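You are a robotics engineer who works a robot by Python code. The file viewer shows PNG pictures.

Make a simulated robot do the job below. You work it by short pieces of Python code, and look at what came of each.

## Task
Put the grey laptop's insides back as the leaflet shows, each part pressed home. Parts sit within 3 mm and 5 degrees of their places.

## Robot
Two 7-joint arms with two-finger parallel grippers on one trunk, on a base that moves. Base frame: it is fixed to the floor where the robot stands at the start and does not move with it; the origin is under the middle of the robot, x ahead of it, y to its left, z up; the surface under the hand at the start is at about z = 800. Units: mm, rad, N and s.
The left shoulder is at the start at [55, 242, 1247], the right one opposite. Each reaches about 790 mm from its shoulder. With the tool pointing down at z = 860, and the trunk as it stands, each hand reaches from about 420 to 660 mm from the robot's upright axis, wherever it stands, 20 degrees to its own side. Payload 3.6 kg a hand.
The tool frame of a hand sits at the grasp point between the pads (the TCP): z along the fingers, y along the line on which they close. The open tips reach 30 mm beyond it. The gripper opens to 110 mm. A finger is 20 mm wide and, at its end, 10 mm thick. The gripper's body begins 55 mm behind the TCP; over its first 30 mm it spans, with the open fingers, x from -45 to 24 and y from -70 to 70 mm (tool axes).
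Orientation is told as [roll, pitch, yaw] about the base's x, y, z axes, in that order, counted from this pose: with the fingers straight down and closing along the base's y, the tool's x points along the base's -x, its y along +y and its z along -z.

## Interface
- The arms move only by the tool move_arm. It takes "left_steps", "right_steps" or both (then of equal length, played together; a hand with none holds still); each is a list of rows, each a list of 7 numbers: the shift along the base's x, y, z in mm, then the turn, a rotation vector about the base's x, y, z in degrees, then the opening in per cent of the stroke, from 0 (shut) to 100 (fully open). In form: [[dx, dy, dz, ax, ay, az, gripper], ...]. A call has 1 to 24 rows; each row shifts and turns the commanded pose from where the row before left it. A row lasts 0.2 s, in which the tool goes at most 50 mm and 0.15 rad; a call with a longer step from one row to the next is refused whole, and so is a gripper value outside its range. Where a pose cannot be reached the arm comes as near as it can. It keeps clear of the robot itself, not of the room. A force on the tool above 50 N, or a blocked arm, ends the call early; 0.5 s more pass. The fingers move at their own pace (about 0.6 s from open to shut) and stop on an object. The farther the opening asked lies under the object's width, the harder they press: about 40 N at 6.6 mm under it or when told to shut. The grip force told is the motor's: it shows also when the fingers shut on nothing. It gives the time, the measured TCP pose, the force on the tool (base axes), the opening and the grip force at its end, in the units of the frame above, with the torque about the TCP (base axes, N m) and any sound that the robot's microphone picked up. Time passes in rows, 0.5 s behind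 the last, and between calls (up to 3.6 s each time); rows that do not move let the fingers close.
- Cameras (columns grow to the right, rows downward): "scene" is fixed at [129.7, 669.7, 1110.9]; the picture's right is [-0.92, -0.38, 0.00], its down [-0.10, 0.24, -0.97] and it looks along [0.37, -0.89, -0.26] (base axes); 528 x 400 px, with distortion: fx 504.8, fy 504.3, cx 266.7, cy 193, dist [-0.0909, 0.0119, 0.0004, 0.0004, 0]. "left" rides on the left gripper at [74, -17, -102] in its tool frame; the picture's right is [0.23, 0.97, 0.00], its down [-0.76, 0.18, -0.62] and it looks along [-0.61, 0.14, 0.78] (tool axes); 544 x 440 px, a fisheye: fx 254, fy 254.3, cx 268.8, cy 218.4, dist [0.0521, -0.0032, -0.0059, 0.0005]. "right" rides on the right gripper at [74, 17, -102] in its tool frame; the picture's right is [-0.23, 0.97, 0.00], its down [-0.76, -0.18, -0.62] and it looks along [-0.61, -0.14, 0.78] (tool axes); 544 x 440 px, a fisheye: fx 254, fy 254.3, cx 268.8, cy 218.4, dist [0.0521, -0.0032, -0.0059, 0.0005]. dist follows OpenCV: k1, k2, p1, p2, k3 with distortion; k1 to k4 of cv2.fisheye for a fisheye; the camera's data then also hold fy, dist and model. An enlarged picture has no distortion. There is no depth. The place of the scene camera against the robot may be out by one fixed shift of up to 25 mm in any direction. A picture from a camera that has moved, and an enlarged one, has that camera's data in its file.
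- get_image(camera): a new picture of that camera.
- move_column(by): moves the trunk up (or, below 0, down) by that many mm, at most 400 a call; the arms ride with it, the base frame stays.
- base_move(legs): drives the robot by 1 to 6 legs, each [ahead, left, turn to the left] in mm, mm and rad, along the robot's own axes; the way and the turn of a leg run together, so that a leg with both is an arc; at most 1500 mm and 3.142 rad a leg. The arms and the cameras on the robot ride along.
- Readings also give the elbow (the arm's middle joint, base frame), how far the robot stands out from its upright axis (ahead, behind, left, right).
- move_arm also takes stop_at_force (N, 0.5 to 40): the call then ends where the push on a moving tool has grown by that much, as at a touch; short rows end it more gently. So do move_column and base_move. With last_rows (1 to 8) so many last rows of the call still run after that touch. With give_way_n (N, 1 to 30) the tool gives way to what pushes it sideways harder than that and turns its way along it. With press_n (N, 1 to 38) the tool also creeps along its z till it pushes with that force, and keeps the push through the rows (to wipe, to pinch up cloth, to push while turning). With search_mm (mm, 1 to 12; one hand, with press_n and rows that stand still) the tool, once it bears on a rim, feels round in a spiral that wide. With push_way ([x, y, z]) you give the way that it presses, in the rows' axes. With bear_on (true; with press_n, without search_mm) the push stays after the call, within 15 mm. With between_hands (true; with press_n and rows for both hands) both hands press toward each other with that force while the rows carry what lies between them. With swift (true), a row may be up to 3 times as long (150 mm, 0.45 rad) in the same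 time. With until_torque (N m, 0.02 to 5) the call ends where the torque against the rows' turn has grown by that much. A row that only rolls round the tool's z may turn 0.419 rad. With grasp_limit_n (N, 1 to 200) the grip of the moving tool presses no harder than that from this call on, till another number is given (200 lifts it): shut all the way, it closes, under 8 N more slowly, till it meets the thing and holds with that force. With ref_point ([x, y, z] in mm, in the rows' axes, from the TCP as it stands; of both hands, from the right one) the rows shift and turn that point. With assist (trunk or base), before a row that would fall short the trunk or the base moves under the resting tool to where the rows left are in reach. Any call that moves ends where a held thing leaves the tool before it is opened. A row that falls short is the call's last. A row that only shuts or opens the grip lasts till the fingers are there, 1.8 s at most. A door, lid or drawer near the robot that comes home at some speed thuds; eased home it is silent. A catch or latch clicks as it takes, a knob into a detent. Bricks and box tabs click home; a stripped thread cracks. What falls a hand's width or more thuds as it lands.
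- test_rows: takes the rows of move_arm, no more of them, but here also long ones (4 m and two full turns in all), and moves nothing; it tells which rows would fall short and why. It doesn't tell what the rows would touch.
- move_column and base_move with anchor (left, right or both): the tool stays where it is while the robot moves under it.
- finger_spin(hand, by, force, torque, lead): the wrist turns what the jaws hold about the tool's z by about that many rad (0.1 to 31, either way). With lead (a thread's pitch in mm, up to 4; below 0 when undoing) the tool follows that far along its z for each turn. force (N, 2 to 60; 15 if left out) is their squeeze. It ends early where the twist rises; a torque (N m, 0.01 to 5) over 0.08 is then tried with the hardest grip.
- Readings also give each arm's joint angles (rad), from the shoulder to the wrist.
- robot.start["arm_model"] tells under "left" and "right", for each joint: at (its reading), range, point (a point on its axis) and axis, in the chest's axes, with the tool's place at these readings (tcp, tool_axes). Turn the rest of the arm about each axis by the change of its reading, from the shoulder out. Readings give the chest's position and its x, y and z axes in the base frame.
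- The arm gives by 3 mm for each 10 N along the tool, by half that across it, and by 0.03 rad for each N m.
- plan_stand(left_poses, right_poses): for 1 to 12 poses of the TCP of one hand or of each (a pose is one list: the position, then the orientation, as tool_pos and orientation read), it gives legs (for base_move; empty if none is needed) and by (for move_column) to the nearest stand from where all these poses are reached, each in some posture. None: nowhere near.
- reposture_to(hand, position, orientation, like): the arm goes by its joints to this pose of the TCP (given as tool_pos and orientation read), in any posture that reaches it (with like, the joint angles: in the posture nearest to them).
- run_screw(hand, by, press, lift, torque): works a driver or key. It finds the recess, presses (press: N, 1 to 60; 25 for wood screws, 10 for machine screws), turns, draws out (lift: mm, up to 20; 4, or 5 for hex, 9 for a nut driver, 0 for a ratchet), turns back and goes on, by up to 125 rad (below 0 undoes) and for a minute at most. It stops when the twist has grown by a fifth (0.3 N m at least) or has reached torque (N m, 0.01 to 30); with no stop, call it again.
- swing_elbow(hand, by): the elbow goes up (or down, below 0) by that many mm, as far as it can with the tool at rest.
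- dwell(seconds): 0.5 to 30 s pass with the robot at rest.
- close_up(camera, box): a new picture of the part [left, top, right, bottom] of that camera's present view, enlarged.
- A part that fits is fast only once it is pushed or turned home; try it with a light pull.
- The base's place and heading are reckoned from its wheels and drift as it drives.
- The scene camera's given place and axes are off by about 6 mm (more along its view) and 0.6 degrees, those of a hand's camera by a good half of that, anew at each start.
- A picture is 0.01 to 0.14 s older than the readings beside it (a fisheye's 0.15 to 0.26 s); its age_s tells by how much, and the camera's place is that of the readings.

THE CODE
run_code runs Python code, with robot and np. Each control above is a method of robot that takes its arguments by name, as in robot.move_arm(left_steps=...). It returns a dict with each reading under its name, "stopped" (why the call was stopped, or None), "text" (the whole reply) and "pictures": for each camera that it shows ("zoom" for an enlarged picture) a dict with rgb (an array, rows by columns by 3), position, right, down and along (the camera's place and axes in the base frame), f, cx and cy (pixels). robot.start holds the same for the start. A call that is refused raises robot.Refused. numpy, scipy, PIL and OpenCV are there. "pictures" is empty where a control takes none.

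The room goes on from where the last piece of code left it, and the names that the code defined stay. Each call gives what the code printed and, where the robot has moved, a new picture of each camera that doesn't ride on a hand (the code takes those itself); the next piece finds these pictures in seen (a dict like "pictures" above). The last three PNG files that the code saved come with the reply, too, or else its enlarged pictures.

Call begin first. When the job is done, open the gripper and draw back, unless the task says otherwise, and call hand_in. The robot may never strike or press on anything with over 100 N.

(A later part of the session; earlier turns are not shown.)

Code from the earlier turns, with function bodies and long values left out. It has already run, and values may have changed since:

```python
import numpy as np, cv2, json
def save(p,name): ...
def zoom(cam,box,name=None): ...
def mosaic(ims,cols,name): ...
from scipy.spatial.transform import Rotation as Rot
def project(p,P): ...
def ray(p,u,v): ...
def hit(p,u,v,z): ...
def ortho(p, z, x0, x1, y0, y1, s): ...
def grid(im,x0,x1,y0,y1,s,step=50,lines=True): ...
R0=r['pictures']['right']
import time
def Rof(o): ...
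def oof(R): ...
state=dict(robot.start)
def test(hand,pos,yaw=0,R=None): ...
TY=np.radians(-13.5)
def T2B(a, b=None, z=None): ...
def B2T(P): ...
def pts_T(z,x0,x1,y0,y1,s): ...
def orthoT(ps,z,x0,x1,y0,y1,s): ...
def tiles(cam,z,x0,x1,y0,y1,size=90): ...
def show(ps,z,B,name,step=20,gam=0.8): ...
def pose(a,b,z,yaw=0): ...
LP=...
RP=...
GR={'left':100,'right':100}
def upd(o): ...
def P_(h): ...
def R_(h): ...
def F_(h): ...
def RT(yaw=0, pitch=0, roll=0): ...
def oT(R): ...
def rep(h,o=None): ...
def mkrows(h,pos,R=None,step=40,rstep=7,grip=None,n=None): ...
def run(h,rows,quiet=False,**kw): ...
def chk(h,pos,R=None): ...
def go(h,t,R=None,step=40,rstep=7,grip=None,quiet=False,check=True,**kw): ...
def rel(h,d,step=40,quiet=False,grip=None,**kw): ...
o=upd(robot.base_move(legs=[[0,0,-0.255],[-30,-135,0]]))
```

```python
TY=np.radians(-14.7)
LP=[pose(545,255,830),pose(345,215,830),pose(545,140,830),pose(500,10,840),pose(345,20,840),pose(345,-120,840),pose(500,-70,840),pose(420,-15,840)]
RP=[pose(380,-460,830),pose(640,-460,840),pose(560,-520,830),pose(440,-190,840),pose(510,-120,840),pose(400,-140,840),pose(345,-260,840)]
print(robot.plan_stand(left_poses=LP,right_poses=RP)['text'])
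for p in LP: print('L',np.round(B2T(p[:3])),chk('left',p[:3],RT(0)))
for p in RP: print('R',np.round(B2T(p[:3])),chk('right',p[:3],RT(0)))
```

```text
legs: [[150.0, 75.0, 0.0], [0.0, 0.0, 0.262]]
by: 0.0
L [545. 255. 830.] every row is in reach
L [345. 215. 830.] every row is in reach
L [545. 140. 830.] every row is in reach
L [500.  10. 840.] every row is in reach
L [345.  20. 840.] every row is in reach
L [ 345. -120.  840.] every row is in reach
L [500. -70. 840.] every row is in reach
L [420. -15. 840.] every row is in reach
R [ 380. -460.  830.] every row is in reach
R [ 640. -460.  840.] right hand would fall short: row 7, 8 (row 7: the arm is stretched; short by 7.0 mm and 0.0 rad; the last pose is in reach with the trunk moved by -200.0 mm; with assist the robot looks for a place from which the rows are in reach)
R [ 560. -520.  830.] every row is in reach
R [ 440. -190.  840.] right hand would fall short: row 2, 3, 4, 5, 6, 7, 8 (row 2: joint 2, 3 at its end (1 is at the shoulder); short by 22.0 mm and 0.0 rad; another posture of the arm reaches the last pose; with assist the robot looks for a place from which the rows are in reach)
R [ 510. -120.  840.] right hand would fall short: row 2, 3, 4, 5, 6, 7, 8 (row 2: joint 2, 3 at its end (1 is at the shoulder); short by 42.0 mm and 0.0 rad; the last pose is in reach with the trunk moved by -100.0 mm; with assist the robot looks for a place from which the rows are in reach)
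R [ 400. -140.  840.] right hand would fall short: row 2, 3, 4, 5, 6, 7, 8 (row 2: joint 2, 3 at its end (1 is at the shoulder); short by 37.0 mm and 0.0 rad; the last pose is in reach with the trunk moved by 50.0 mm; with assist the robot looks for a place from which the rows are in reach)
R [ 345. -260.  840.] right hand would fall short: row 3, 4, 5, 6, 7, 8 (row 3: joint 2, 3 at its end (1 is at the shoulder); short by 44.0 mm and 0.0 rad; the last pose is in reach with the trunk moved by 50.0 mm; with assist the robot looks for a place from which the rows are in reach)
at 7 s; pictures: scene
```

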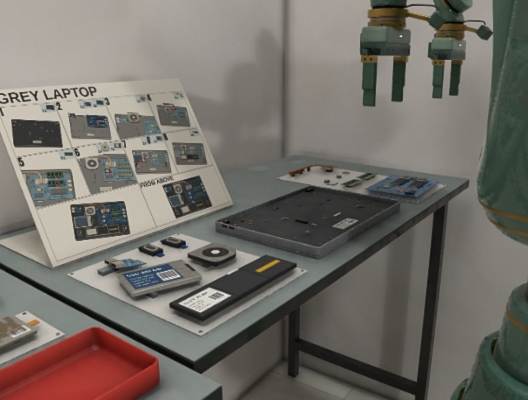

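```python
from scipy.optimize import least_squares
AM=robot.start['arm_model']
def fk_chest(h,q):
    m=AM[h]; R=np.eye(3); t=np.zeros(3); pts=[]
    for i in range(7):
        a=np.array(m['axis'][i]); a=a/np.linalg.norm(a); p=np.array(m['point'][i])
        pts.append(R@p+t)
        Ri=Rot.from_rotvec(a*(q[i]-m['at'][i])).as_matrix()
        t=R@(p-Ri@p)+t; R=R@Ri
    return R@np.array(m['tcp'])+t, R@np.array(m['tool_axes']).T, np.array(pts)
def fk(h,q,dz=0):
    C=np.array(state['chest axes']).T; c=np.array(state['chest position'])+[0,0,dz]
    p,R,pts=fk_chest(h,q); return C@p+c, C@R, pts@C.T+c
for h in('left','right'):
    p,R,pts=fk(h,state[h+'_joint angles']); print(p-P_(h),np.round(R-R_(h),3).max(),pts[3],state[h+'_elbow'],state[h+'_joint angles'])
def ik(h,pos,R,q0,dz=0,w=0.3):
    rg=np.array(AM[h]['range']); lo,hi=rg[:,0]+.02,rg[:,1]-.02
    def f(q):
        p,Rq,_=fk(h,q,dz)
        mar=np.minimum(q-rg[:,0],rg[:,1]-q)
        return np.r_[(p-pos),300*Rot.from_matrix(Rq@R.T).as_rotvec(),w*(q-q0),3*np.maximum(0,0.5-mar)]
    s=least_squares(f,np.clip(q0,lo+1e-3,hi-1e-3),bounds=(lo,hi))
    q=s.x; return q,np.linalg.norm(s.fun[:6]),np.minimum(q-rg[:,0],rg[:,1]-q).min()
rng=np.random.default_rng(0)
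def sols(h,t,R,dz=0,n=25):
    rg=np.array(AM[h]['range']); out=[]
    for i in range(n):
        q0=rg[:,0]+(rg[:,1]-rg[:,0])*rng.uniform(.2,.8,7)
        q,e,m=ik(h,T2B(np.array(t,float)),R,q0,dz,w=0.02)
        if e<1 and not any(np.abs(q-o[0]).max()<.4 for o in out): out.append((q,m))
    for q,m in sorted(out,key=lambda o:-o[1]): print(np.round(q,2),round(m,2),'elbow',np.round(B2T(fk(h,q,dz)[2][3])),'wrist',np.round(B2T(fk(h,q,dz)[2][5])))
for dz in (0,-100):
  for t in ([440,-190,840],[500,-460,840]):
    print(dz,t); sols('right',t,RT(0),dz,15)
```

```text
[-1.53410017 -0.4890902  -0.47219707] 0.002 [ 350.58133142   16.72613861 1290.66983602] [348.9, 18.5, 1292.9] [1.822, 0.094, -1.71, 1.857, 2.197, -1.689, 2.255]
[-0.62780079  0.49679874 -0.54236693] 0.003 [ 178.8974828  -365.81913355 1435.78693612] [178.7, -366.9, 1436.4] [2.403, -0.293, 2.365, 2.229, 0.941, 0.923, 1.414]
0 [440, -190, 840]
[ 1.49  0.19 -2.05  1.36 -1.98  1.22 -2.25] 0.52 elbow [ 330. -413. 1179.] wrist [ 440. -190. 1030.]
[ 0.74  0.1  -0.85  1.35  1.28 -2.15  1.55] 0.5 elbow [ 230. -388. 1009.] wrist [ 440. -190. 1030.]
[ 1.5   0.19 -2.07  1.35  1.84 -1.2   1.56] 0.5 elbow [ 331. -412. 1181.] wrist [ 440. -190. 1030.]
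[ 0.54 -0.18 -0.4   1.35  2.3   2.32  2.73] 0.22 elbow [ 181. -312.  983.] wrist [ 440. -190. 1030.]
0 [500, -460, 840]
[ 1.31  0.73 -1.69  1.21  1.81 -1.34  0.91] 0.87 elbow [ 261. -566. 1154.] wrist [ 500. -460. 1030.]
[ 0.66  0.24 -0.08  1.21  1.02 -2.19  0.76] 0.64 elbow [ 212. -451. 1005.] wrist [ 500. -460. 1030.]
[0.66 0.1  0.13 1.21 2.36 2.22 2.19] 0.5 elbow [ 216. -414. 1000.] wrist [ 500. -460. 1030.]
[ 1.57 -0.32  2.2   1.21  1.11  1.08  1.99] 0.08 elbow [ 326. -303. 1200.] wrist [ 500. -460. 1030.]
[ 1.57 -0.32  2.2   1.21 -1.45 -1.08 -0.57] 0.08 elbow [ 326. -303. 1200.] wrist [ 500. -460. 1030.]
[ 0.89  0.64 -0.9   1.21 -2.73  1.78  2.98] 0.02 elbow [ 227. -547. 1074.] wrist [ 500. -460. 1030.]
-100 [440, -190, 840]
[ 1.31  0.32 -1.45  1.55  1.84 -1.9   1.82] 0.72 elbow [ 313. -450. 1042.] wrist [ 440. -190. 1030.]
[ 1.61  0.29 -1.87  1.55  1.95 -1.49  1.7 ] 0.7 elbow [ 332. -443. 1121.] wrist [ 440. -190. 1030.]
[ 1.    0.22 -1.02  1.55  1.76 -2.36  1.93] 0.5 elbow [ 279. -422.  966.] wrist [ 440. -190. 1030.]
-100 [500, -460, 840]
[ 1.25  0.82 -1.29  1.41  1.86 -1.8   1.13] 1.0 elbow [ 242. -589. 1060.] wrist [ 500. -460. 1030.]
[ 0.85  0.58 -0.53  1.41  1.69 -2.36  1.24] 0.5 elbow [ 228. -538.  968.] wrist [ 500. -460. 1030.]
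[ 0.87 -0.23  0.59  1.41  1.51  2.56  1.54] 0.18 elbow [ 259. -325.  944.] wrist [ 500. -460. 1030.]
[ 0.87 -0.23  0.59  1.41  0.43 -2.56  0.46] 0.18 elbow [ 259. -325.  944.] wrist [ 500. -460. 1030.]
[ 1.76  0.77 -2.12  1.41 -1.78  1.31 -2.92] 0.08 elbow [ 267. -580. 1155.] wrist [ 500. -460. 1030.]
[ 1.06  0.76 -0.97  1.41 -2.68  2.01  2.98] 0.02 elbow [ 235. -577. 1022.] wrist [ 500. -460. 1030.]
at 7 s; pictures: none, as the robot has not moved
```

```python
go('left',[480,200,1020],RT(0))
qR=np.array([1.5,0.5,-1.7,1.5,1.85,-1.4,1.2])
tgt=[430,-400,1080]
q,e,m=ik('right',T2B(np.array(tgt,float)),RT(0),qR); print(np.round(q,2),e,m)
q0=np.array(state['right_joint angles'])
for s in np.linspace(0,1,11):
    p,R,pts=fk('right',q0+(q-q0)*s); print(np.round(B2T(p)),np.round(B2T(pts[3])),np.round(B2T(pts[5])))
```

```text
left T=[ 481.1  198.8 1019.8] o=[-0.11  0.06  0.26] F=[-0.8 -0.3  0.1] M=[0.   0.   0.01] open=110.0 gf=0.0 [left joints allow a turn about the tool's z of: [4.363, -1.92]]
[ 1.91  0.92 -1.81  1.86  2.26 -1.8   1.48] 0.0004462369049958827 0.6067827165816184
[ 312. -518. 1051.] [ 266. -310. 1436.] [ 312. -519. 1241.]
[ 254. -696. 1131.] [ 274. -354. 1436.] [ 254. -608. 1300.]
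[ 120. -805. 1264.] [ 277. -394. 1434.] [ 174. -656. 1370.]
[ -28. -797. 1430.] [ 277. -428. 1429.] [  95. -654. 1446.]
[-117. -672. 1592.] [ 275. -458. 1421.] [  46. -604. 1521.]
[ -95. -478. 1703.] [ 273. -484. 1409.] [  43. -523. 1581.]
[  36. -292. 1721.] [ 272. -508. 1393.] [  93. -434. 1609.]
[ 222. -182. 1633.] [ 270. -532. 1373.] [ 184. -363. 1592.]
[ 385. -177. 1462.] [ 264. -557. 1348.] [ 293. -330. 1525.]
[ 462. -264. 1258.] [ 253. -584. 1319.] [ 385. -344. 1412.]
[ 430. -400. 1080.] [ 233. -611. 1290.] [ 430. -400. 1270.]
at 10 s; pictures: scene
```

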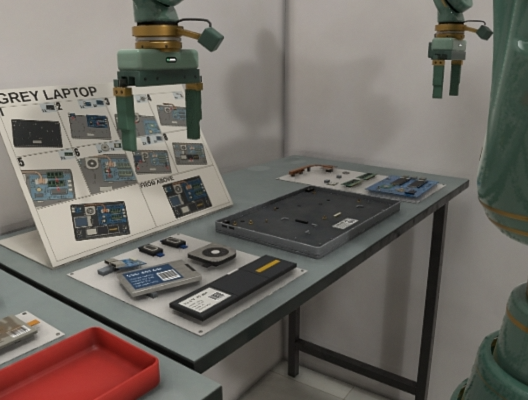

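```python
def armpts(h,q):
    p,R,pts=fk(h,q)
    P=[pts[3],pts[4],pts[5],p+30*R[:,2],p+R@[0,70,-60],p+R@[0,-70,-60],p+R@[90,0,-100]]
    return B2T(np.array(P))
N=14
qa=np.array(state['right_joint angles']); qb=q.copy()
rg=np.array(AM['right']['range'])
def cost(x):
    Q=np.vstack([qa,x.reshape(N,7),qb]); r=[10*np.diff(Q,axis=0).ravel()]
    for qq in Q[1:-1]:
        A=armpts('right',qq)
        r+= [np.maximum(0,-600-A[:,1])*.5,np.maximum(0,1010-A[:,2])*.5,np.maximum(0,A[:,0]-800)*.5,np.maximum(0,230-A[:,0])*.5,np.maximum(0,A[:,1]+150)*.5]
    return np.concatenate(r)
x0=np.array([qa+(qb-qa)*s for s in np.linspace(0,1,N+2)[1:-1]]); 
bump=np.sin(np.linspace(0,np.pi,N+2)[1:-1]); x0[:,3]-=1.2*bump; x0[:,0]-=0.7*bump
s=least_squares(cost,x0.ravel(),bounds=(np.tile(rg[:,0]+.1,N),np.tile(rg[:,1]-.1,N)),max_nfev=30)
Q=np.vstack([qa,s.x.reshape(N,7),qb])
for qq in Q:
    A=armpts('right',qq); print(np.round(qq,2),np.round(A[3]),np.round(A.min(0)),np.round(A.max(0)))
```

```text
[ 2.4  -0.29  2.37  2.23  0.94  0.92  1.41] [ 312. -518. 1021.] [ 222. -588. 1021.] [ 312. -310. 1436.]
[ 2.18 -0.27  2.3   1.66  1.16  0.94  1.41] [ 525. -539. 1034.] [ 303. -600. 1034.] [ 525. -316. 1380.]
[ 1.97 -0.27  1.97  1.15  1.35  0.85  1.42] [ 683. -570. 1136.] [ 323. -600. 1136.] [ 683. -324. 1328.]
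[ 1.81 -0.24  1.47  0.88  1.5   0.66  1.47] [ 745. -597. 1267.] [ 332. -600. 1236.] [ 745. -335. 1364.]
[ 1.7  -0.18  1.    0.83  1.6   0.41  1.49] [ 749. -600. 1405.] [ 336. -600. 1273.] [ 749. -347. 1465.]
[ 1.65 -0.05  0.63  0.84  1.67  0.15  1.5 ] [ 717. -596. 1528.] [ 339. -600. 1264.] [ 717. -382. 1533.]
[ 1.63  0.09  0.35  0.89  1.72 -0.11  1.5 ] [ 679. -554. 1612.] [ 337. -600. 1263.] [ 679. -416. 1612.]
[ 1.64  0.21  0.12  0.95  1.77 -0.34  1.5 ] [ 646. -497. 1656.] [ 331. -573. 1267.] [ 646. -435. 1656.]
[ 1.66  0.31 -0.11  1.03  1.81 -0.55  1.5 ] [ 623. -418. 1663.] [ 324. -511. 1274.] [ 623. -394. 1663.]
[ 1.69  0.4  -0.33  1.13  1.87 -0.75  1.5 ] [ 607. -338. 1632.] [ 316. -498. 1281.] [ 607. -338. 1644.]
[ 1.72  0.49 -0.57  1.24  1.93 -0.94  1.49] [ 597. -274. 1565.] [ 307. -513. 1287.] [ 597. -274. 1614.]
[ 1.76  0.58 -0.81  1.35  1.99 -1.12  1.49] [ 589. -237. 1468.] [ 296. -533. 1292.] [ 589. -237. 1548.]
[ 1.79  0.66 -1.05  1.48  2.06 -1.29  1.49] [ 576. -237. 1353.] [ 284. -552. 1294.] [ 576. -237. 1458.]
[ 1.83  0.75 -1.3   1.61  2.12 -1.46  1.49] [ 548. -270. 1237.] [ 269. -572. 1237.] [ 548. -257. 1404.]
[ 1.87  0.84 -1.55  1.73  2.19 -1.63  1.48] [ 500. -329. 1132.] [ 252. -592. 1132.] [ 500. -284. 1339.]
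[ 1.91  0.92 -1.81  1.86  2.26 -1.8   1.48] [ 430. -400. 1050.] [ 233. -611. 1050.] [ 430. -330. 1290.]
at 10 s; pictures: none, as the robot has not moved
```

```python
for qq in Q[1:]:
    p,R,_=fk('right',qq)
    try:
        o=upd(robot.reposture_to(hand='right',position=list(map(float,p)),orientation=list(map(float,oof(R))),like=list(map(float,qq))))
    except robot.Refused as e:
        print('refused',e); break
    qn=np.array(state['right_joint angles'])
    print(np.round(qn,2),np.round(B2T(P_('right'))),o['stopped'])
    if o['stopped'] or np.abs(qn-qq).max()>0.5: break
```

```text
[ 2.2  -0.25  2.34  1.66  1.14  0.9   1.42] [ 514. -537. 1063.] None
[ 1.96 -0.28  1.92  1.16  1.37  0.89  1.41] [ 663. -562. 1160.] None
[ 1.81 -0.24  1.47  0.9   1.52  0.67  1.45] [ 722. -580. 1275.] None
[ 1.7  -0.19  1.02  0.84  1.58  0.4   1.49] [ 727. -578. 1399.] None
[ 1.64 -0.06  0.65  0.85  1.63  0.14  1.53] [ 698. -578. 1512.] None
[ 1.64  0.08  0.36  0.88  1.7  -0.11  1.52] [ 661. -545. 1594.] None
[ 1.64  0.2   0.14  0.96  1.72 -0.35  1.53] [ 631. -498. 1631.] None
[ 1.66  0.3  -0.08  1.03  1.78 -0.56  1.52] [ 609. -429. 1638.] None
[ 1.67  0.39 -0.3   1.14  1.83 -0.77  1.51] [ 592. -356. 1616.] None
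[ 1.73  0.5  -0.58  1.24  1.93 -0.93  1.5 ] [ 582. -296. 1561.] None
[ 1.74  0.57 -0.78  1.36  1.97 -1.13  1.5 ] [ 572. -261. 1475.] None
[ 1.92  0.7  -1.25  1.48  2.14 -1.17  1.43] [ 560. -257. 1372.] None
[ 1.83  0.75 -1.29  1.6   2.12 -1.48  1.5 ] [ 536. -285. 1261.] None
[ 1.88  0.84 -1.55  1.74  2.2  -1.64  1.49] [ 494. -337. 1161.] None
[ 1.85  0.92 -1.76  1.86  2.24 -1.81  1.49] [ 432. -399. 1075.] None
at 30 s; pictures: scene
```

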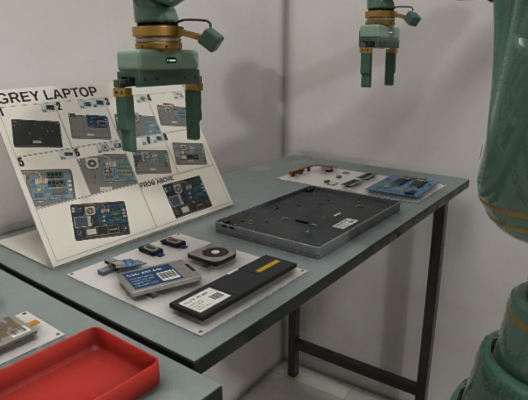

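```python
go('left',[460,200,1080],RT(0))
o=upd(robot.move_column(by=-100)); rep('left',o); rep('right'); print(state['chest position'],state['chest axes'],state['left_elbow'],state['right_elbow'])
for p in LP: print('L',np.round(B2T(p[:3])),chk('left',p[:3],RT(0)))
for p in RP: print('R',np.round(B2T(p[:3])),chk('right',p[:3],RT(0)))
```

```text
left T=[ 459.5  201.1 1080. ] o=[ 0.06  0.   -0.31] F=[-0.7  0.7  0.6] M=[0.02 0.03 0.01] open=110.0 gf=0.1 [left joints allow a turn about the tool's z of: [4.887, -2.094]]
left T=[458.2 199.9 982.5] o=[ 0.23 -0.23 -0.37] F=[0.6 0.1 0.1] M=[ 0.02  0.01 -0.01] open=110.0 gf=0.1
right T=[ 431.1 -399.7  976.5] o=[0.17 0.29 0.03] F=[ 0.6 -0.2  0. ] M=[-0.    0.01 -0.05] open=110.1 gf=0.1
[0.7, -142.4, 1149.1] [[0.9518, -0.2466, -0.1825], [0.2508, 0.968, 0.0], [0.1767, -0.0458, 0.9832]] [309.4, 299.7, 1151.6] [85.6, -668.6, 1177.0]
L [545. 255. 830.] every row is in reach
L [345. 215. 830.] every row is in reach
L [545. 140. 830.] every row is in reach
L [500.  10. 840.] every row is in reach
L [345.  20. 840.] every row is in reach
L [ 345. -120.  840.] every row is in reach
L [500. -70. 840.] every row is in reach
L [420. -15. 840.] every row is in reach
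R [ 380. -460.  830.] every row is in reach
R [ 640. -460.  840.] every row is in reach
R [ 560. -520.  830.] every row is in reach
R [ 440. -190.  840.] every row is in reach
R [ 510. -120.  840.] every row is in reach
R [ 400. -140.  840.] every row is in reach
R [ 345. -260.  840.] every row is in reach
at 33 s; pictures: scene
```

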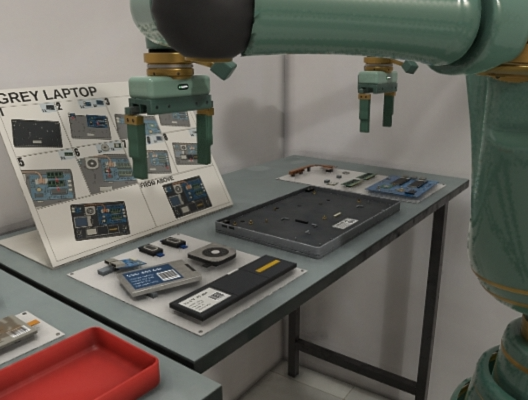

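```python
o=upd(robot.base_move(legs=[[0,60,0]])); rep('left',o); rep('right'); print(state['robot x, y, heading'],B2T(state['right_elbow']),state['stands out'])
for p in LP: print('L',np.round(B2T(p[:3])),chk('left',p[:3],RT(0)))
for p in RP: print('R',np.round(B2T(p[:3])),chk('right',p[:3],RT(0)))
```

```text
left T=[459.1 260.2 982.4] o=[ 0.23 -0.11 -0.25] F=[ 0.6  0.2 -0.9] M=[0.01 0.   0.01] open=110.0 gf=0.0
right T=[ 431.5 -339.8  976.5] o=[ 0.11  0.34 -0.08] F=[ 0.5 -0.3  0.4] M=[ 0.05 -0.03  0.  ] open=110.1 gf=0.1
[-49.2, -68.2, -0.25] [ 251.29073932 -563.78699376 1178.9       ] [540.0, 314.0, 572.0, 556.0]
L [545. 255. 830.] every row is in reach
L [345. 215. 830.] every row is in reach
L [545. 140. 830.] every row is in reach
L [500.  10. 840.] every row is in reach
L [345.  20. 840.] every row is in reach
L [ 345. -120.  840.] every row is in reach
L [500. -70. 840.] every row is in reach
L [420. -15. 840.] every row is in reach
R [ 380. -460.  830.] every row is in reach
R [ 640. -460.  840.] right hand would fall short: row 8 (row 8: the arm is stretched; short by 7.0 mm and 0.0 rad; the last pose is in reach with the trunk moved by -100.0 mm; with assist the robot looks for a place from which the rows are in reach)
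R [ 560. -520.  830.] every row is in reach
R [ 440. -190.  840.] every row is in reach
R [ 510. -120.  840.] every row is in reach
R [ 400. -140.  840.] every row is in reach
R [ 345. -260.  840.] every row is in reach
at 34 s; pictures: scene
```

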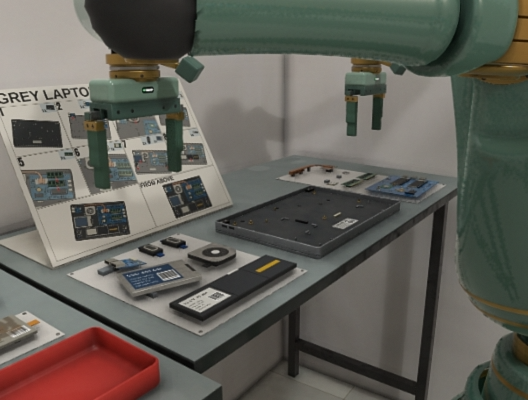

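```python
VIEWS={'left':[], 'right':[]}
def view(h,z,x0,x1,y0,y1,size=110,store=True):
    upd(robot.dwell(seconds=0.5))
    ps=tiles(h,z,x0,x1,y0,y1,size)
    v=dict(h=h,ps=ps,p=P_(h),R=R_(h),open=state[h+'_opening'])
    if store: VIEWS[h].append(v)
    c=ps[0]; Rc=np.array([c['right'],c['down'],c['along']]).T
    print('  cam in tool',np.round(v['R'].T@(c['position']-v['p']),2),np.round(v['R'].T@c['along'],4),len(ps))
    return v
BL=(310,590,80,330)
t=time.time()
for tt,R in (([480,220,960],RT(0)),([500,250,930],RT(45)),([480,140,930],RT(-45)),([440,220,900],RT(0,15))):
    go('left',tt,R); v=view('left',808,*BL,size=130)
print(time.time()-t)
ims=[orthoT(v['ps'],808,*BL,2) for v in VIEWS['left']]
mosaic(ims,2,'a.png')
```

```text
left T=[480.  219.4 960.5] o=[ 0.23  0.06 -0.25] F=[ 0.1 -0.5 -0.1] M=[-0.02 -0.03  0.04] open=110.0 gf=0.1 [left joints allow a turn about the tool's z of: [4.887, -1.745]]
  cam in tool [  74.16  -17.71 -102.28] [-0.6083  0.1401  0.7813] 7
left T=[500.6 250.9 929.3] o=[-0.11  0.11 45.18] F=[ 0.7 -1.2 -0.2] M=[-0.    0.01  0.  ] open=110.0 gf=0.0 [left joints allow a turn about the tool's z of: [5.585, -1.047]]
  cam in tool [  74.69  -16.35 -102.22] [-0.6078  0.1407  0.7816] 8
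left T=[479.1 140.2 929.5] o=[ -0.17  -0.17 -45.17] F=[-0.1 -0.   0.4] M=[0.01 0.   0.02] open=110.0 gf=0.1 [left joints allow a turn about the tool's z of: [4.363, -2.618]]
  cam in tool [  74.94  -17.78 -103.31] [-0.6083  0.1426  0.7808] 7
left T=[438.1 220.2 901. ] o=[ 0.4  14.9  -0.03] F=[-0.5 -0.  -0.3] M=[-0.01  0.02  0.03] open=110.0 gf=0.0 [left joints allow a turn about the tool's z of: [4.887, -1.92]]
  cam in tool [  73.42  -15.47 -103.28] [-0.6067  0.1407  0.7824] 10
32.80369234085083
at 45 s; pictures: scene, a.png
```

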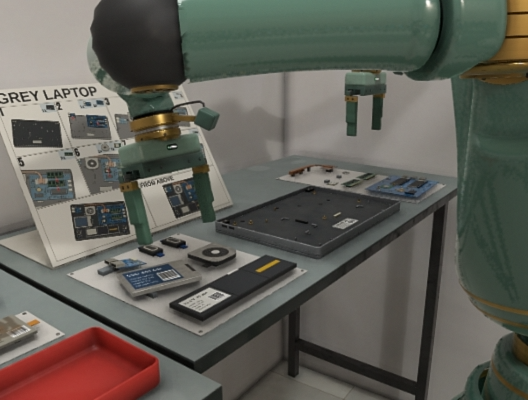

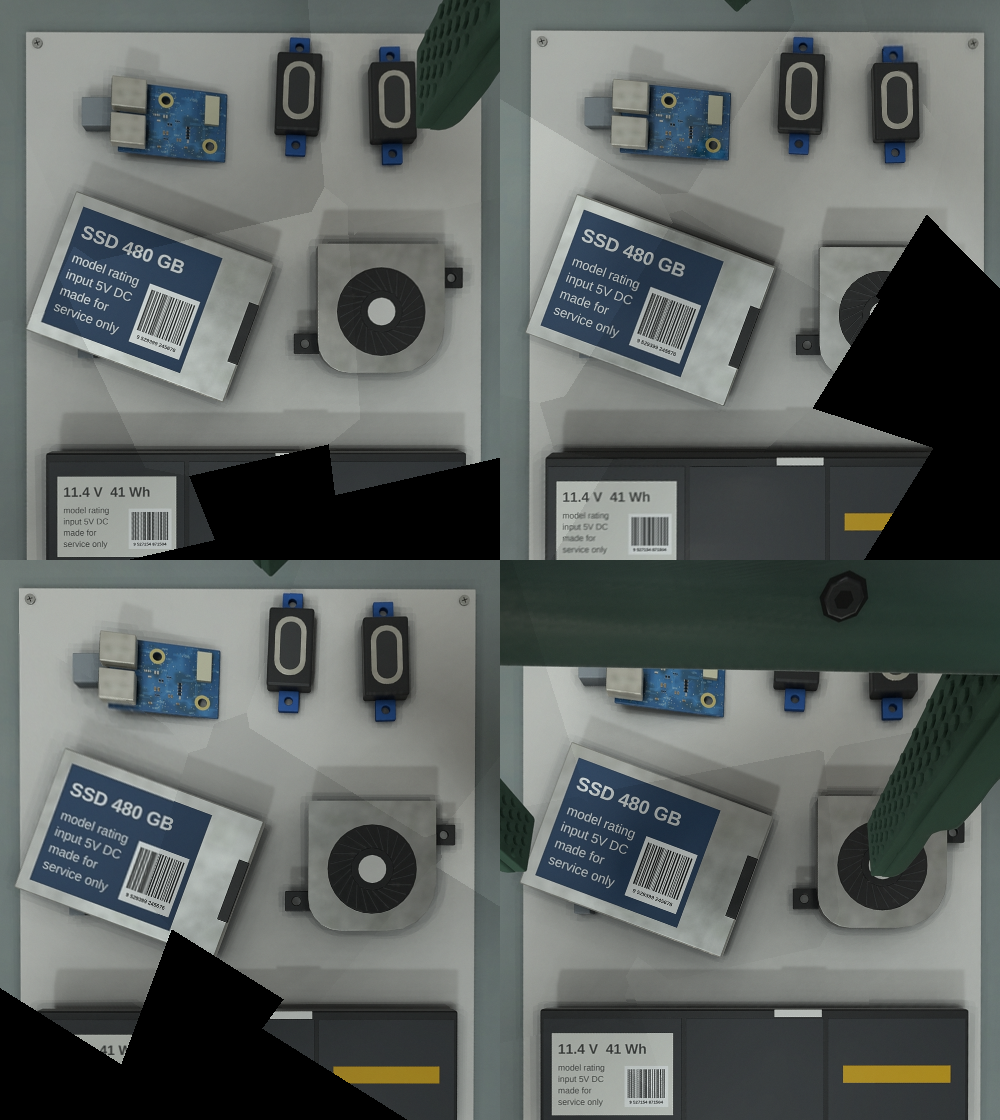

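```python
for tt,R in (([430,250,940],RT(0)),([440,280,930],RT(80)),([440,160,930],RT(-85)),([470,200,900],RT(0,-15)),([460,230,900],RT(10,0,-20)),([460,200,1000],RT(0,10,15))):
    try:
        go('left',tt,R); v=view('left',808,*BL,size=130)
    except Exception as e: print(e)
sift=cv2.SIFT_create(contrastThreshold=0.02)
def best_pic(ps,P):
    b=None;bs=-1
    for p in ps[1:]:
        q=project(p,P); h,w=p['rgb'].shape[:2]; m=min(q[0],w-1-q[0],q[1],h-1-q[1])
        if m>bs: b=p;bs=m
    return b
def feats(v,z,B,s=4):
    im=orthoT(v['ps'][1:],z,*B,s); g=cv2.cvtColor(im,cv2.COLOR_RGB2GRAY)
    mask=cv2.erode((im.max(2)>0).astype(np.uint8),np.ones((15,15)))
    kp,de=sift.detectAndCompute(g,mask)
    pt=np.array([k.pt for k in kp]); P=T2B(B[1]-(pt[:,1]+.5)/s,B[3]-(pt[:,0]+.5)/s,np.full(len(pt),float(z)))
    c=v['ps'][0]; Rc=np.array([c['right'],c['down'],c['along']]).T
    d=P-c['position']; d/=np.linalg.norm(d,axis=1)[:,None]
    return dict(P=P,de=de,d=d@Rc,C=c['position'],Rc=Rc,ang=np.array([k.angle for k in kp]),sz=np.array([k.size for k in kp]))
def match(Fs,maxd=14):
    M=[]; bf=cv2.BFMatcher()
    for i in range(len(Fs)):
        for j in range(i):
            a,b=Fs[i],Fs[j]
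            D=np.linalg.norm(a['P'][:,None]-b['P'][None],axis=2)
            ms=bf.knnMatch(a['de'],b['de'],k=2,mask=(D<maxd).astype(np.uint8))
            for m in ms:
                if len(m)==2 and m[0].distance<0.55*m[1].distance and m[0].distance<170 and a['sz'][m[0].queryIdx]<16:
                    M.append((i,m[0].queryIdx,j,m[0].trainIdx))
    return np.array(M)
FL=[feats(v,810,BL) for v in VIEWS['left']]
ML=match(FL); print(len(ML),[len(f['P']) for f in FL])
```

```text
left T=[432.5 250.1 942.1] o=[-0.11 -0.29  0.32] F=[-0.1  0.1  1. ] M=[-0.   -0.03  0.  ] open=110.0 gf=0.1 [left joints allow a turn about the tool's z of: [4.887, -1.745]]
  cam in tool [  74.98  -17.11 -103.1 ] [-0.6065  0.142   0.7822] 10
left T=[438.1 279.5 927.1] o=[ 0.   -0.11 79.9 ] F=[-0.   0.5 -0.1] M=[-0.   -0.02  0.03] open=110.0 gf=0.1 [left joints allow a turn about the tool's z of: [5.76, -0.349]]
  cam in tool [  72.58  -15.82 -101.27] [-0.6069  0.1424  0.782 ] 7
left T=[439.2 161.8 928.2] o=[-6.000e-02  2.300e-01 -8.528e+01] F=[0.8 0.1 1.1] M=[ 0.01 -0.03  0.  ] open=110.0 gf=0.0 [left joints allow a turn about the tool's z of: [3.665, -2.967]]
  cam in tool [  73.75  -16.79 -101.49] [-0.606   0.1425  0.7826] 7
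left T=[470.7 199.4 898. ] o=[  0.23 -15.01  -0.03] F=[ 0.4  0.3 -0.2] M=[-0.01 -0.01  0.02] open=110.0 gf=0.0 [left joints allow a turn about the tool's z of: [4.363, -1.396]]
  cam in tool [  74.51  -17.37 -103.4 ] [-0.6069  0.1419  0.7819] 8
left T=[460.7 230.  899.4] o=[-20.4    0.06   9.94] F=[-0.2  0.6 -0.2] M=[0.01 0.01 0.01] open=110.0 gf=0.1 [left joints allow a turn about the tool's z of: [4.363, -1.92]]
  cam in tool [  74.62  -19.73 -104.89] [-0.6048  0.1433  0.7833] 9
left T=[ 460.3  200.7 1001.7] o=[15.3  10.08  0.15] F=[ 0.5 -0.4 -0.1] M=[-0.02 -0.01 -0.01] open=110.0 gf=0.1 [left joints allow a turn about the tool's z of: [5.061, -1.745]]
  cam in tool [  73.51  -17.38 -102.29] [-0.6053  0.1426  0.7831] 5
17118 [1645, 1670, 1388, 1815, 1750, 1291, 1205, 1519, 1870, 2075]
at 62 s; pictures: scene, 256_zoom.png, 257_zoom.png, 258_zoom.png
```

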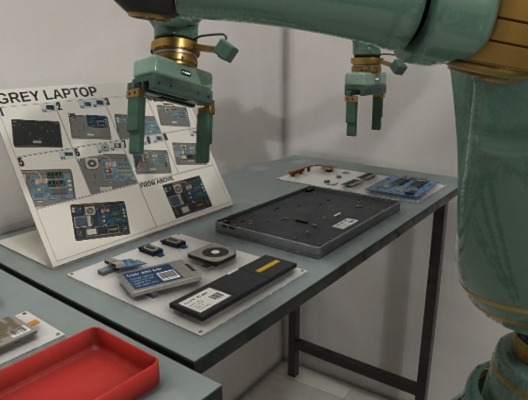

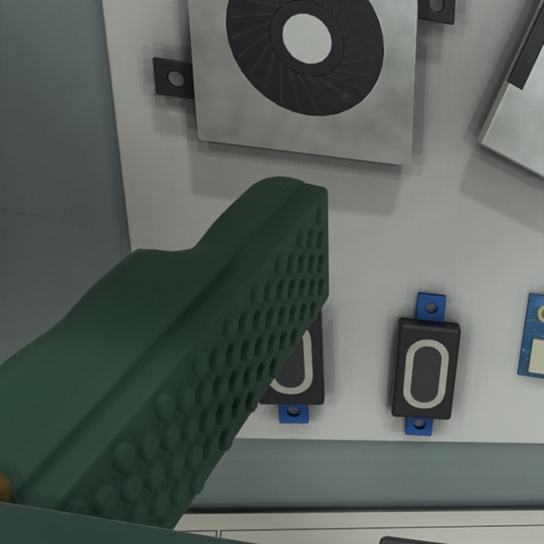

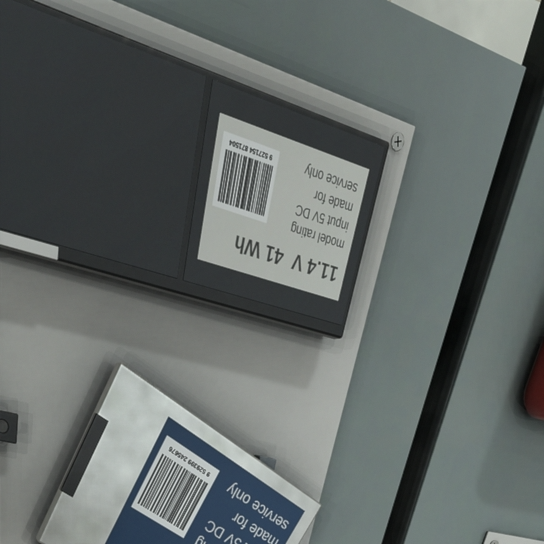

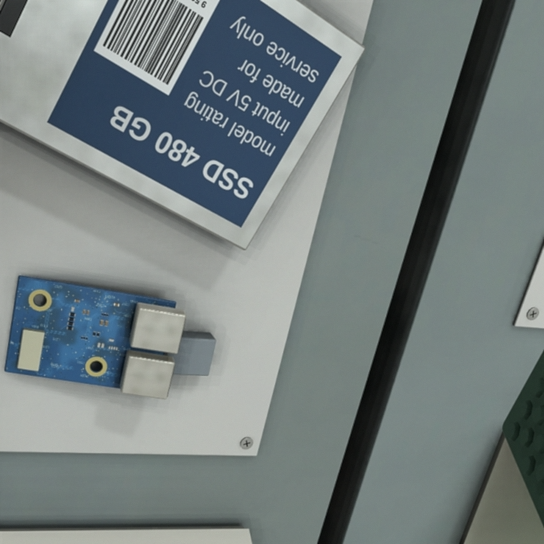

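```python
from scipy.sparse import lil_matrix
def tracks(M,minlen=4):
    par={}
    def fd(x):
        while par.setdefault(x,x)!=x:
            par[x]=par[par[x]]; x=par[x]
        return x
    for i,a,j,b in M: par[fd((i,a))]=fd((j,b))
    G={}
    for x in list(par): G.setdefault(fd(x),[]).append(x)
    return [g for g in G.values() if len(g)>=minlen and len({x[0] for x in g})==len(g)]
def tri(Cs,Ds):
    A=np.zeros((3,3));b=np.zeros(3)
    for c,d in zip(Cs,Ds):
        Mx=np.eye(3)-np.outer(d,d); A+=Mx; b+=Mx@c
    return np.linalg.solve(A,b)
def BA(Fs,TR,sp=0.5,sr=0.002,sobs=0.08):
    n=len(Fs); oi=np.array([x[0] for g in TR for x in g]); ot=np.array([k for k,g in enumerate(TR) for x in g])
    od=np.array([Fs[x[0]]['d'][x[1]] for g in TR for x in g]); C0=np.array([f['C'] for f in Fs]); R0=np.array([f['Rc'] for f in Fs])
    def poses(x):
        dR=Rot.from_rotvec(x[3:6]/100).as_matrix(); e=x[6:].reshape(n,6)
        return C0+R0@x[:3]+e[:,:3], Rot.from_rotvec(e[:,3:]/100).as_matrix()@R0@dR
    def geo(x,w):
        C,R=poses(x); D=np.einsum('nij,nj->ni',R[oi],od); Mx=np.eye(3)-D[:,:,None]*D[:,None,:]
        A=np.zeros((len(TR),3,3)); b=np.zeros((len(TR),3))
        np.add.at(A,ot,Mx*w[:,None,None]); np.add.at(b,ot,np.einsum('nij,nj->ni',Mx,C[oi])*w[:,None])
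        X=np.linalg.solve(A+1e-9*np.eye(3),b[...,None])[...,0]
        v=X[ot]-C[oi]; return X,np.einsum('nij,nj->ni',Mx,v)*(250/np.linalg.norm(v,axis=1))[:,None]
    w=np.ones(len(oi)); x=np.zeros(6+6*n)
    for it in range(4):
        def f(x):
            e=x[6:].reshape(n,6)
            return np.r_[(geo(x,w)[1]*np.sqrt(w)[:,None]).ravel()/sobs,e[:,:3].ravel()/sp,e[:,3:].ravel()/100/sr,x[:3]/4,x[3:6]/0.6]
        s=least_squares(f,x,max_nfev=8); x=s.x
        r=np.linalg.norm(geo(x,w)[1],axis=1); w=1/(1+(r/0.2)**2)**2
    X,res=geo(x,w); cov=np.linalg.inv(s.jac.T@s.jac)
    print('median res',np.median(r),'mount',np.round(x[:6],2),'sd',np.round(np.sqrt(np.diag(cov))[:6],2)); print(np.round(x[6:].reshape(n,6),2))
    return x,X,poses(x)
TRL=tracks(ML); print(len(TRL))
xL,XL,PL=BA(FL,TRL)
```

```text
807
median res 0.12458419877775 mount [ 0.24  5.21  1.04  0.42  0.03 -0.26] sd [0.15 0.28 0.17 0.09 0.07 0.11]
[[ 2.7   5.01  1.09 -1.83  0.9   0.07]
 [ 0.16 -0.76  0.05  0.3  -0.09  0.27]
 [ 0.08 -0.41 -0.22  0.39  0.33  0.07]
 [-4.2  -4.03 -1.96  2.15 -1.08 -0.07]
 [-1.89 -4.42 -1.88  2.01 -1.14 -0.12]
 [ 0.13 -0.3   0.15  0.08 -0.19 -0.05]
 [-0.05 -0.95  0.49  0.44  0.57  0.06]
 [ 1.53 -1.05 -0.15  0.21 -0.32 -0.24]
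 [ 2.61  3.4   0.43 -3.    1.18  0.02]
 [-0.73  2.65  0.09 -0.06  0.11 -0.11]]
at 62 s; pictures: none, as the robot has not moved
```

```python
for p in VIEWS['left'][0]['ps']: print(p['rgb'].shape,p['f'],p['cx'],p['cy'],p['position'],p['along'],p.get('fy'),p['age_s'])
x_,X_,P__=BA(FL,TRL,sp=0.02,sr=0.0001)
# tile to tile check in one view
v=VIEWS['left'][0]
def ffe(p):
    kp,de=sift.detectAndCompute(cv2.cvtColor(p['rgb'],cv2.COLOR_RGB2GRAY),None); return np.array([k.pt for k in kp]),de
FF=[ffe(p) for p in v['ps'][1:]]
bf=cv2.BFMatcher()
for i in range(len(FF)):
    for j in range(i):
        ms=[m[0] for m in bf.knnMatch(FF[i][1],FF[j][1],k=2) if m[0].distance<.5*m[1].distance]
        if len(ms)>8:
            a=FF[i][0][[m.queryIdx for m in ms]]; b=FF[j][0][[m.trainIdx for m in ms]]
            pa,pb=v['ps'][i+1],v['ps'][j+1]
            d=(a-[pa['cx'],pa['cy']])/pa['f']-(b-[pb['cx'],pb['cy']])/pb['f']
            print(i,j,len(ms),np.round(np.median(d,0)*1000,2),np.round(np.median(abs(d-np.median(d,0)),0)*1000,2))
```

```text
(440, 544, 3) 254.0 268.8 218.4 [ 443.8   92.1 1062.8] [ 0.6237 -0.0191 -0.7815] 254.3 0.208
(544, 544, 3) 534.3 628.2 738.3 [ 443.8   92.1 1062.8] [ 0.6237 -0.0191 -0.7815] None 0.208
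(544, 544, 3) 791.1 697.5 455.1 [ 443.8   92.1 1062.8] [ 0.6237 -0.0191 -0.7815] None 0.208
(544, 544, 3) 700.5 232.9 796.0 [ 443.8   92.1 1062.8] [ 0.6237 -0.0191 -0.7815] None 0.208
(544, 544, 3) 983.1 227.6 468.9 [ 443.8   92.1 1062.8] [ 0.6237 -0.0191 -0.7815] None 0.208
(544, 544, 3) 491.1 -127.3 724.5 [ 443.8   92.1 1062.8] [ 0.6237 -0.0191 -0.7815] None 0.208
(544, 544, 3) 727.2 -199.8 448.1 [ 443.8   92.1 1062.8] [ 0.6237 -0.0191 -0.7815] None 0.208
median res 0.14071921198896045 mount [ 0.13  0.31  6.78  0.27 -0.46  0.2 ] sd [0.03 0.04 0.05 0.01 0.02 0.02]
[[ 0.22  0.4   0.12  0.07 -0.04  0.03]
 [-0.11 -0.17  0.04 -0.08  0.04  0.11]
 [-0.24  0.18  0.01  0.12  0.13  0.08]
 [-0.43 -0.29 -0.16  0.1  -0.16 -0.02]
 [ 0.77  0.01  0.25  0.08  0.08 -0.06]
 [ 0.12 -0.3   0.13 -0.14 -0.06 -0.02]
 [-0.31 -0.09  0.02 -0.08  0.14 -0.02]
 [ 0.04 -0.3   0.09 -0.12 -0.06 -0.04]
 [-0.32  0.36 -0.55  0.08 -0.3  -0.06]
 [ 0.25  0.19  0.06  0.1   0.1   0.05]]
3 2 55 [ 0.04 -0.03] [0.05 0.09]
4 2 27 [ 0.11 -0.15] [0.19 0.12]
5 2 72 [0.08 0.06] [0.04 0.06]
5 3 16 [ 40.37 -26.84] [25.77 26.93]
5 4 35 [0.04 0.23] [0.22 0.28]
at 62 s; pictures: none, as the robot has not moved
```

```python
def filt(Fs,M,th=0.0006):
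    out=[]
    for i,j in sorted({(m[0],m[2]) for m in M}):
        m=M[(M[:,0]==i)&(M[:,2]==j)]
        if len(m)<25: continue
        a=Fs[i]['d'][m[:,1]]; b=Fs[j]['d'][m[:,3]]
        # virtual down-looking pinholes
        A=a@Fs[i]['Rc'].T; Bq=b@Fs[j]['Rc'].T
        a=A[:,:2]/-A[:,2:]; b=Bq[:,:2]/-Bq[:,2:]
        # heights must be plausible
        X=np.array([tri([Fs[i]['C'],Fs[j]['C']],[u,w_]) for u,w_ in zip(A,Bq)])
        E,inl=cv2.findEssentialMat(a,b,np.eye(3),cv2.RANSAC,0.9999,th)
        k=inl.ravel()>0
        dP=Fs[i]['P'][m[:,1]]-Fs[j]['P'][m[:,3]]
        # local consistency
        Pm=Fs[i]['P'][m[:,1]]; D=np.linalg.norm(Pm[:,None]-Pm[None],axis=2); nb=np.argsort(D,1)[:,1:10]
        k&=np.linalg.norm(dP-np.median(dP[nb],1),axis=1)<0.7
        out.append(m[k])
    return np.vstack(out)
def BA(Fs,TR,sp=0.8,sr=0.003,sobs=0.08,scales=(3,1,.4,.2,.12),mount=None):
    n=len(Fs); oi=np.array([x[0] for g in TR for x in g]); ot=np.array([k for k,g in enumerate(TR) for x in g])
    od=np.array([Fs[x[0]]['d'][x[1]] for g in TR for x in g]); C0=np.array([f['C'] for f in Fs]); R0=np.array([f['Rc'] for f in Fs])
    def poses(x):
        dR=Rot.from_rotvec(x[3:6]/100).as_matrix(); e=x[6:].reshape(n,6)
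        return C0+R0@x[:3]+e[:,:3], Rot.from_rotvec(e[:,3:]/100).as_matrix()@R0@dR
    def geo(x,w):
        C,R=poses(x); D=np.einsum('nij,nj->ni',R[oi],od); Mx=np.eye(3)-D[:,:,None]*D[:,None,:]
        A=np.zeros((len(TR),3,3)); b=np.zeros((len(TR),3))
        np.add.at(A,ot,Mx*w[:,None,None]); np.add.at(b,ot,np.einsum('nij,nj->ni',Mx,C[oi])*w[:,None])
        X=np.linalg.solve(A+1e-12*np.eye(3),b[...,None])[...,0]
        v=X[ot]-C[oi]; return X,np.einsum('nij,nj->ni',Mx,v)*(250/np.linalg.norm(v,axis=1))[:,None]
    w=np.ones(len(oi)); x=np.zeros(6+6*n)
    for sc in scales:
        r=np.linalg.norm(geo(x,w)[1],axis=1); w=1/(1+(r/sc)**2)**2+1e-6
        so=max(sobs,sc*1.0)
        def f(x):
            e=x[6:].reshape(n,6)
            return np.r_[(geo(x,w)[1]*np.sqrt(w)[:,None]).ravel()/so,e[:,:3].ravel()/sp,e[:,3:].ravel()/100/sr,x[:3]/4,x[3:6]/0.6]
        s=least_squares(f,x,max_nfev=10); x=s.x
    X,res=geo(x,w); r=np.linalg.norm(res,axis=1); cov=np.linalg.inv(s.jac.T@s.jac)
    print('median res',np.median(r),np.percentile(r,90),'mount',np.round(x[:6],2),'sd',np.round(np.sqrt(np.diag(cov))[:6],2)); print(np.round(x[6:].reshape(n,6),2))
    return x,X,poses(x)
ML2=filt(FL,ML); TRL=tracks(ML2); print(len(ML2),len(TRL))
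xL,XL,PL=BA(FL,TRL)
```

```text
14286 835
median res 0.12166705685694028 0.7861839649919619 mount [ 0.06  1.77  5.83  0.3   1.18 -1.26] sd [0.4  0.87 1.16 0.15 0.24 0.29]
[[ 3.6   6.54  1.36 -2.55  1.4   0.14]
 [-0.29  0.04  0.43  0.39 -0.12  0.31]
 [ 0.47 -0.52 -0.04  0.94  0.5   0.11]
 [-3.99 -4.98 -1.58  2.02 -1.55 -0.15]
 [-2.07 -0.22 -1.35 -0.5  -1.22 -0.29]
 [-0.47 -0.65  0.6   0.38 -0.46 -0.03]
 [ 0.07  0.85  1.24 -0.14  0.98  0.07]
 [ 0.9  -0.92  1.03  0.69 -0.38 -0.31]
 [ 1.11  0.62  0.58 -0.99 -0.03  0.1 ]
 [ 0.48 -0.61 -2.28  0.53  0.54  0.06]]
at 62 s; pictures: none, as the robot has not moved
```

```python
C,Rr=PL
ims=[]
for i in range(len(FL)):
    im=orthoT(VIEWS['left'][i]['ps'],810,*BL,1.6).copy()
    for k,g in enumerate(TRL):
        for (a,b) in g:
            if a==i:
                d=Rr[i]@FL[i]['d'][b]; Pz=C[i]+d*(XL[k][2]-C[i][2])/d[2]; e=B2T(Pz-XL[k]); t=B2T(FL[i]['P'][b])
                u,v_=(BL[3]-t[1])*1.6,(BL[1]-t[0])*1.6
                cv2.line(im,(int(u),int(v_)),(int(u-e[1]*30),int(v_-e[0]*30)),(255,0,0),1)
    ims.append(im)
mosaic(ims,4,'a.png')
print(np.histogram(XL[:,2],20))
```

```text
(array([  2,   0,   1,  14, 789,  18,   4,   1,   2,   0,   0,   0,   2,
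         0,   0,   0,   1,   0,   0,   1]), array([ 131.00366099,  297.33454474,  463.6654285 ,  629.99631225,
        796.32719601,  962.65807976, 1128.98896352, 1295.31984727,
       1461.65073103, 1627.98161478, 1794.31249853, 1960.64338229,
       2126.97426604, 2293.3051498 , 2459.63603355, 2625.96691731,
       2792.29780106, 2958.62868482, 3124.95956857, 3291.29045233,
       3457.62133608]))
at 62 s; pictures: a.png
```

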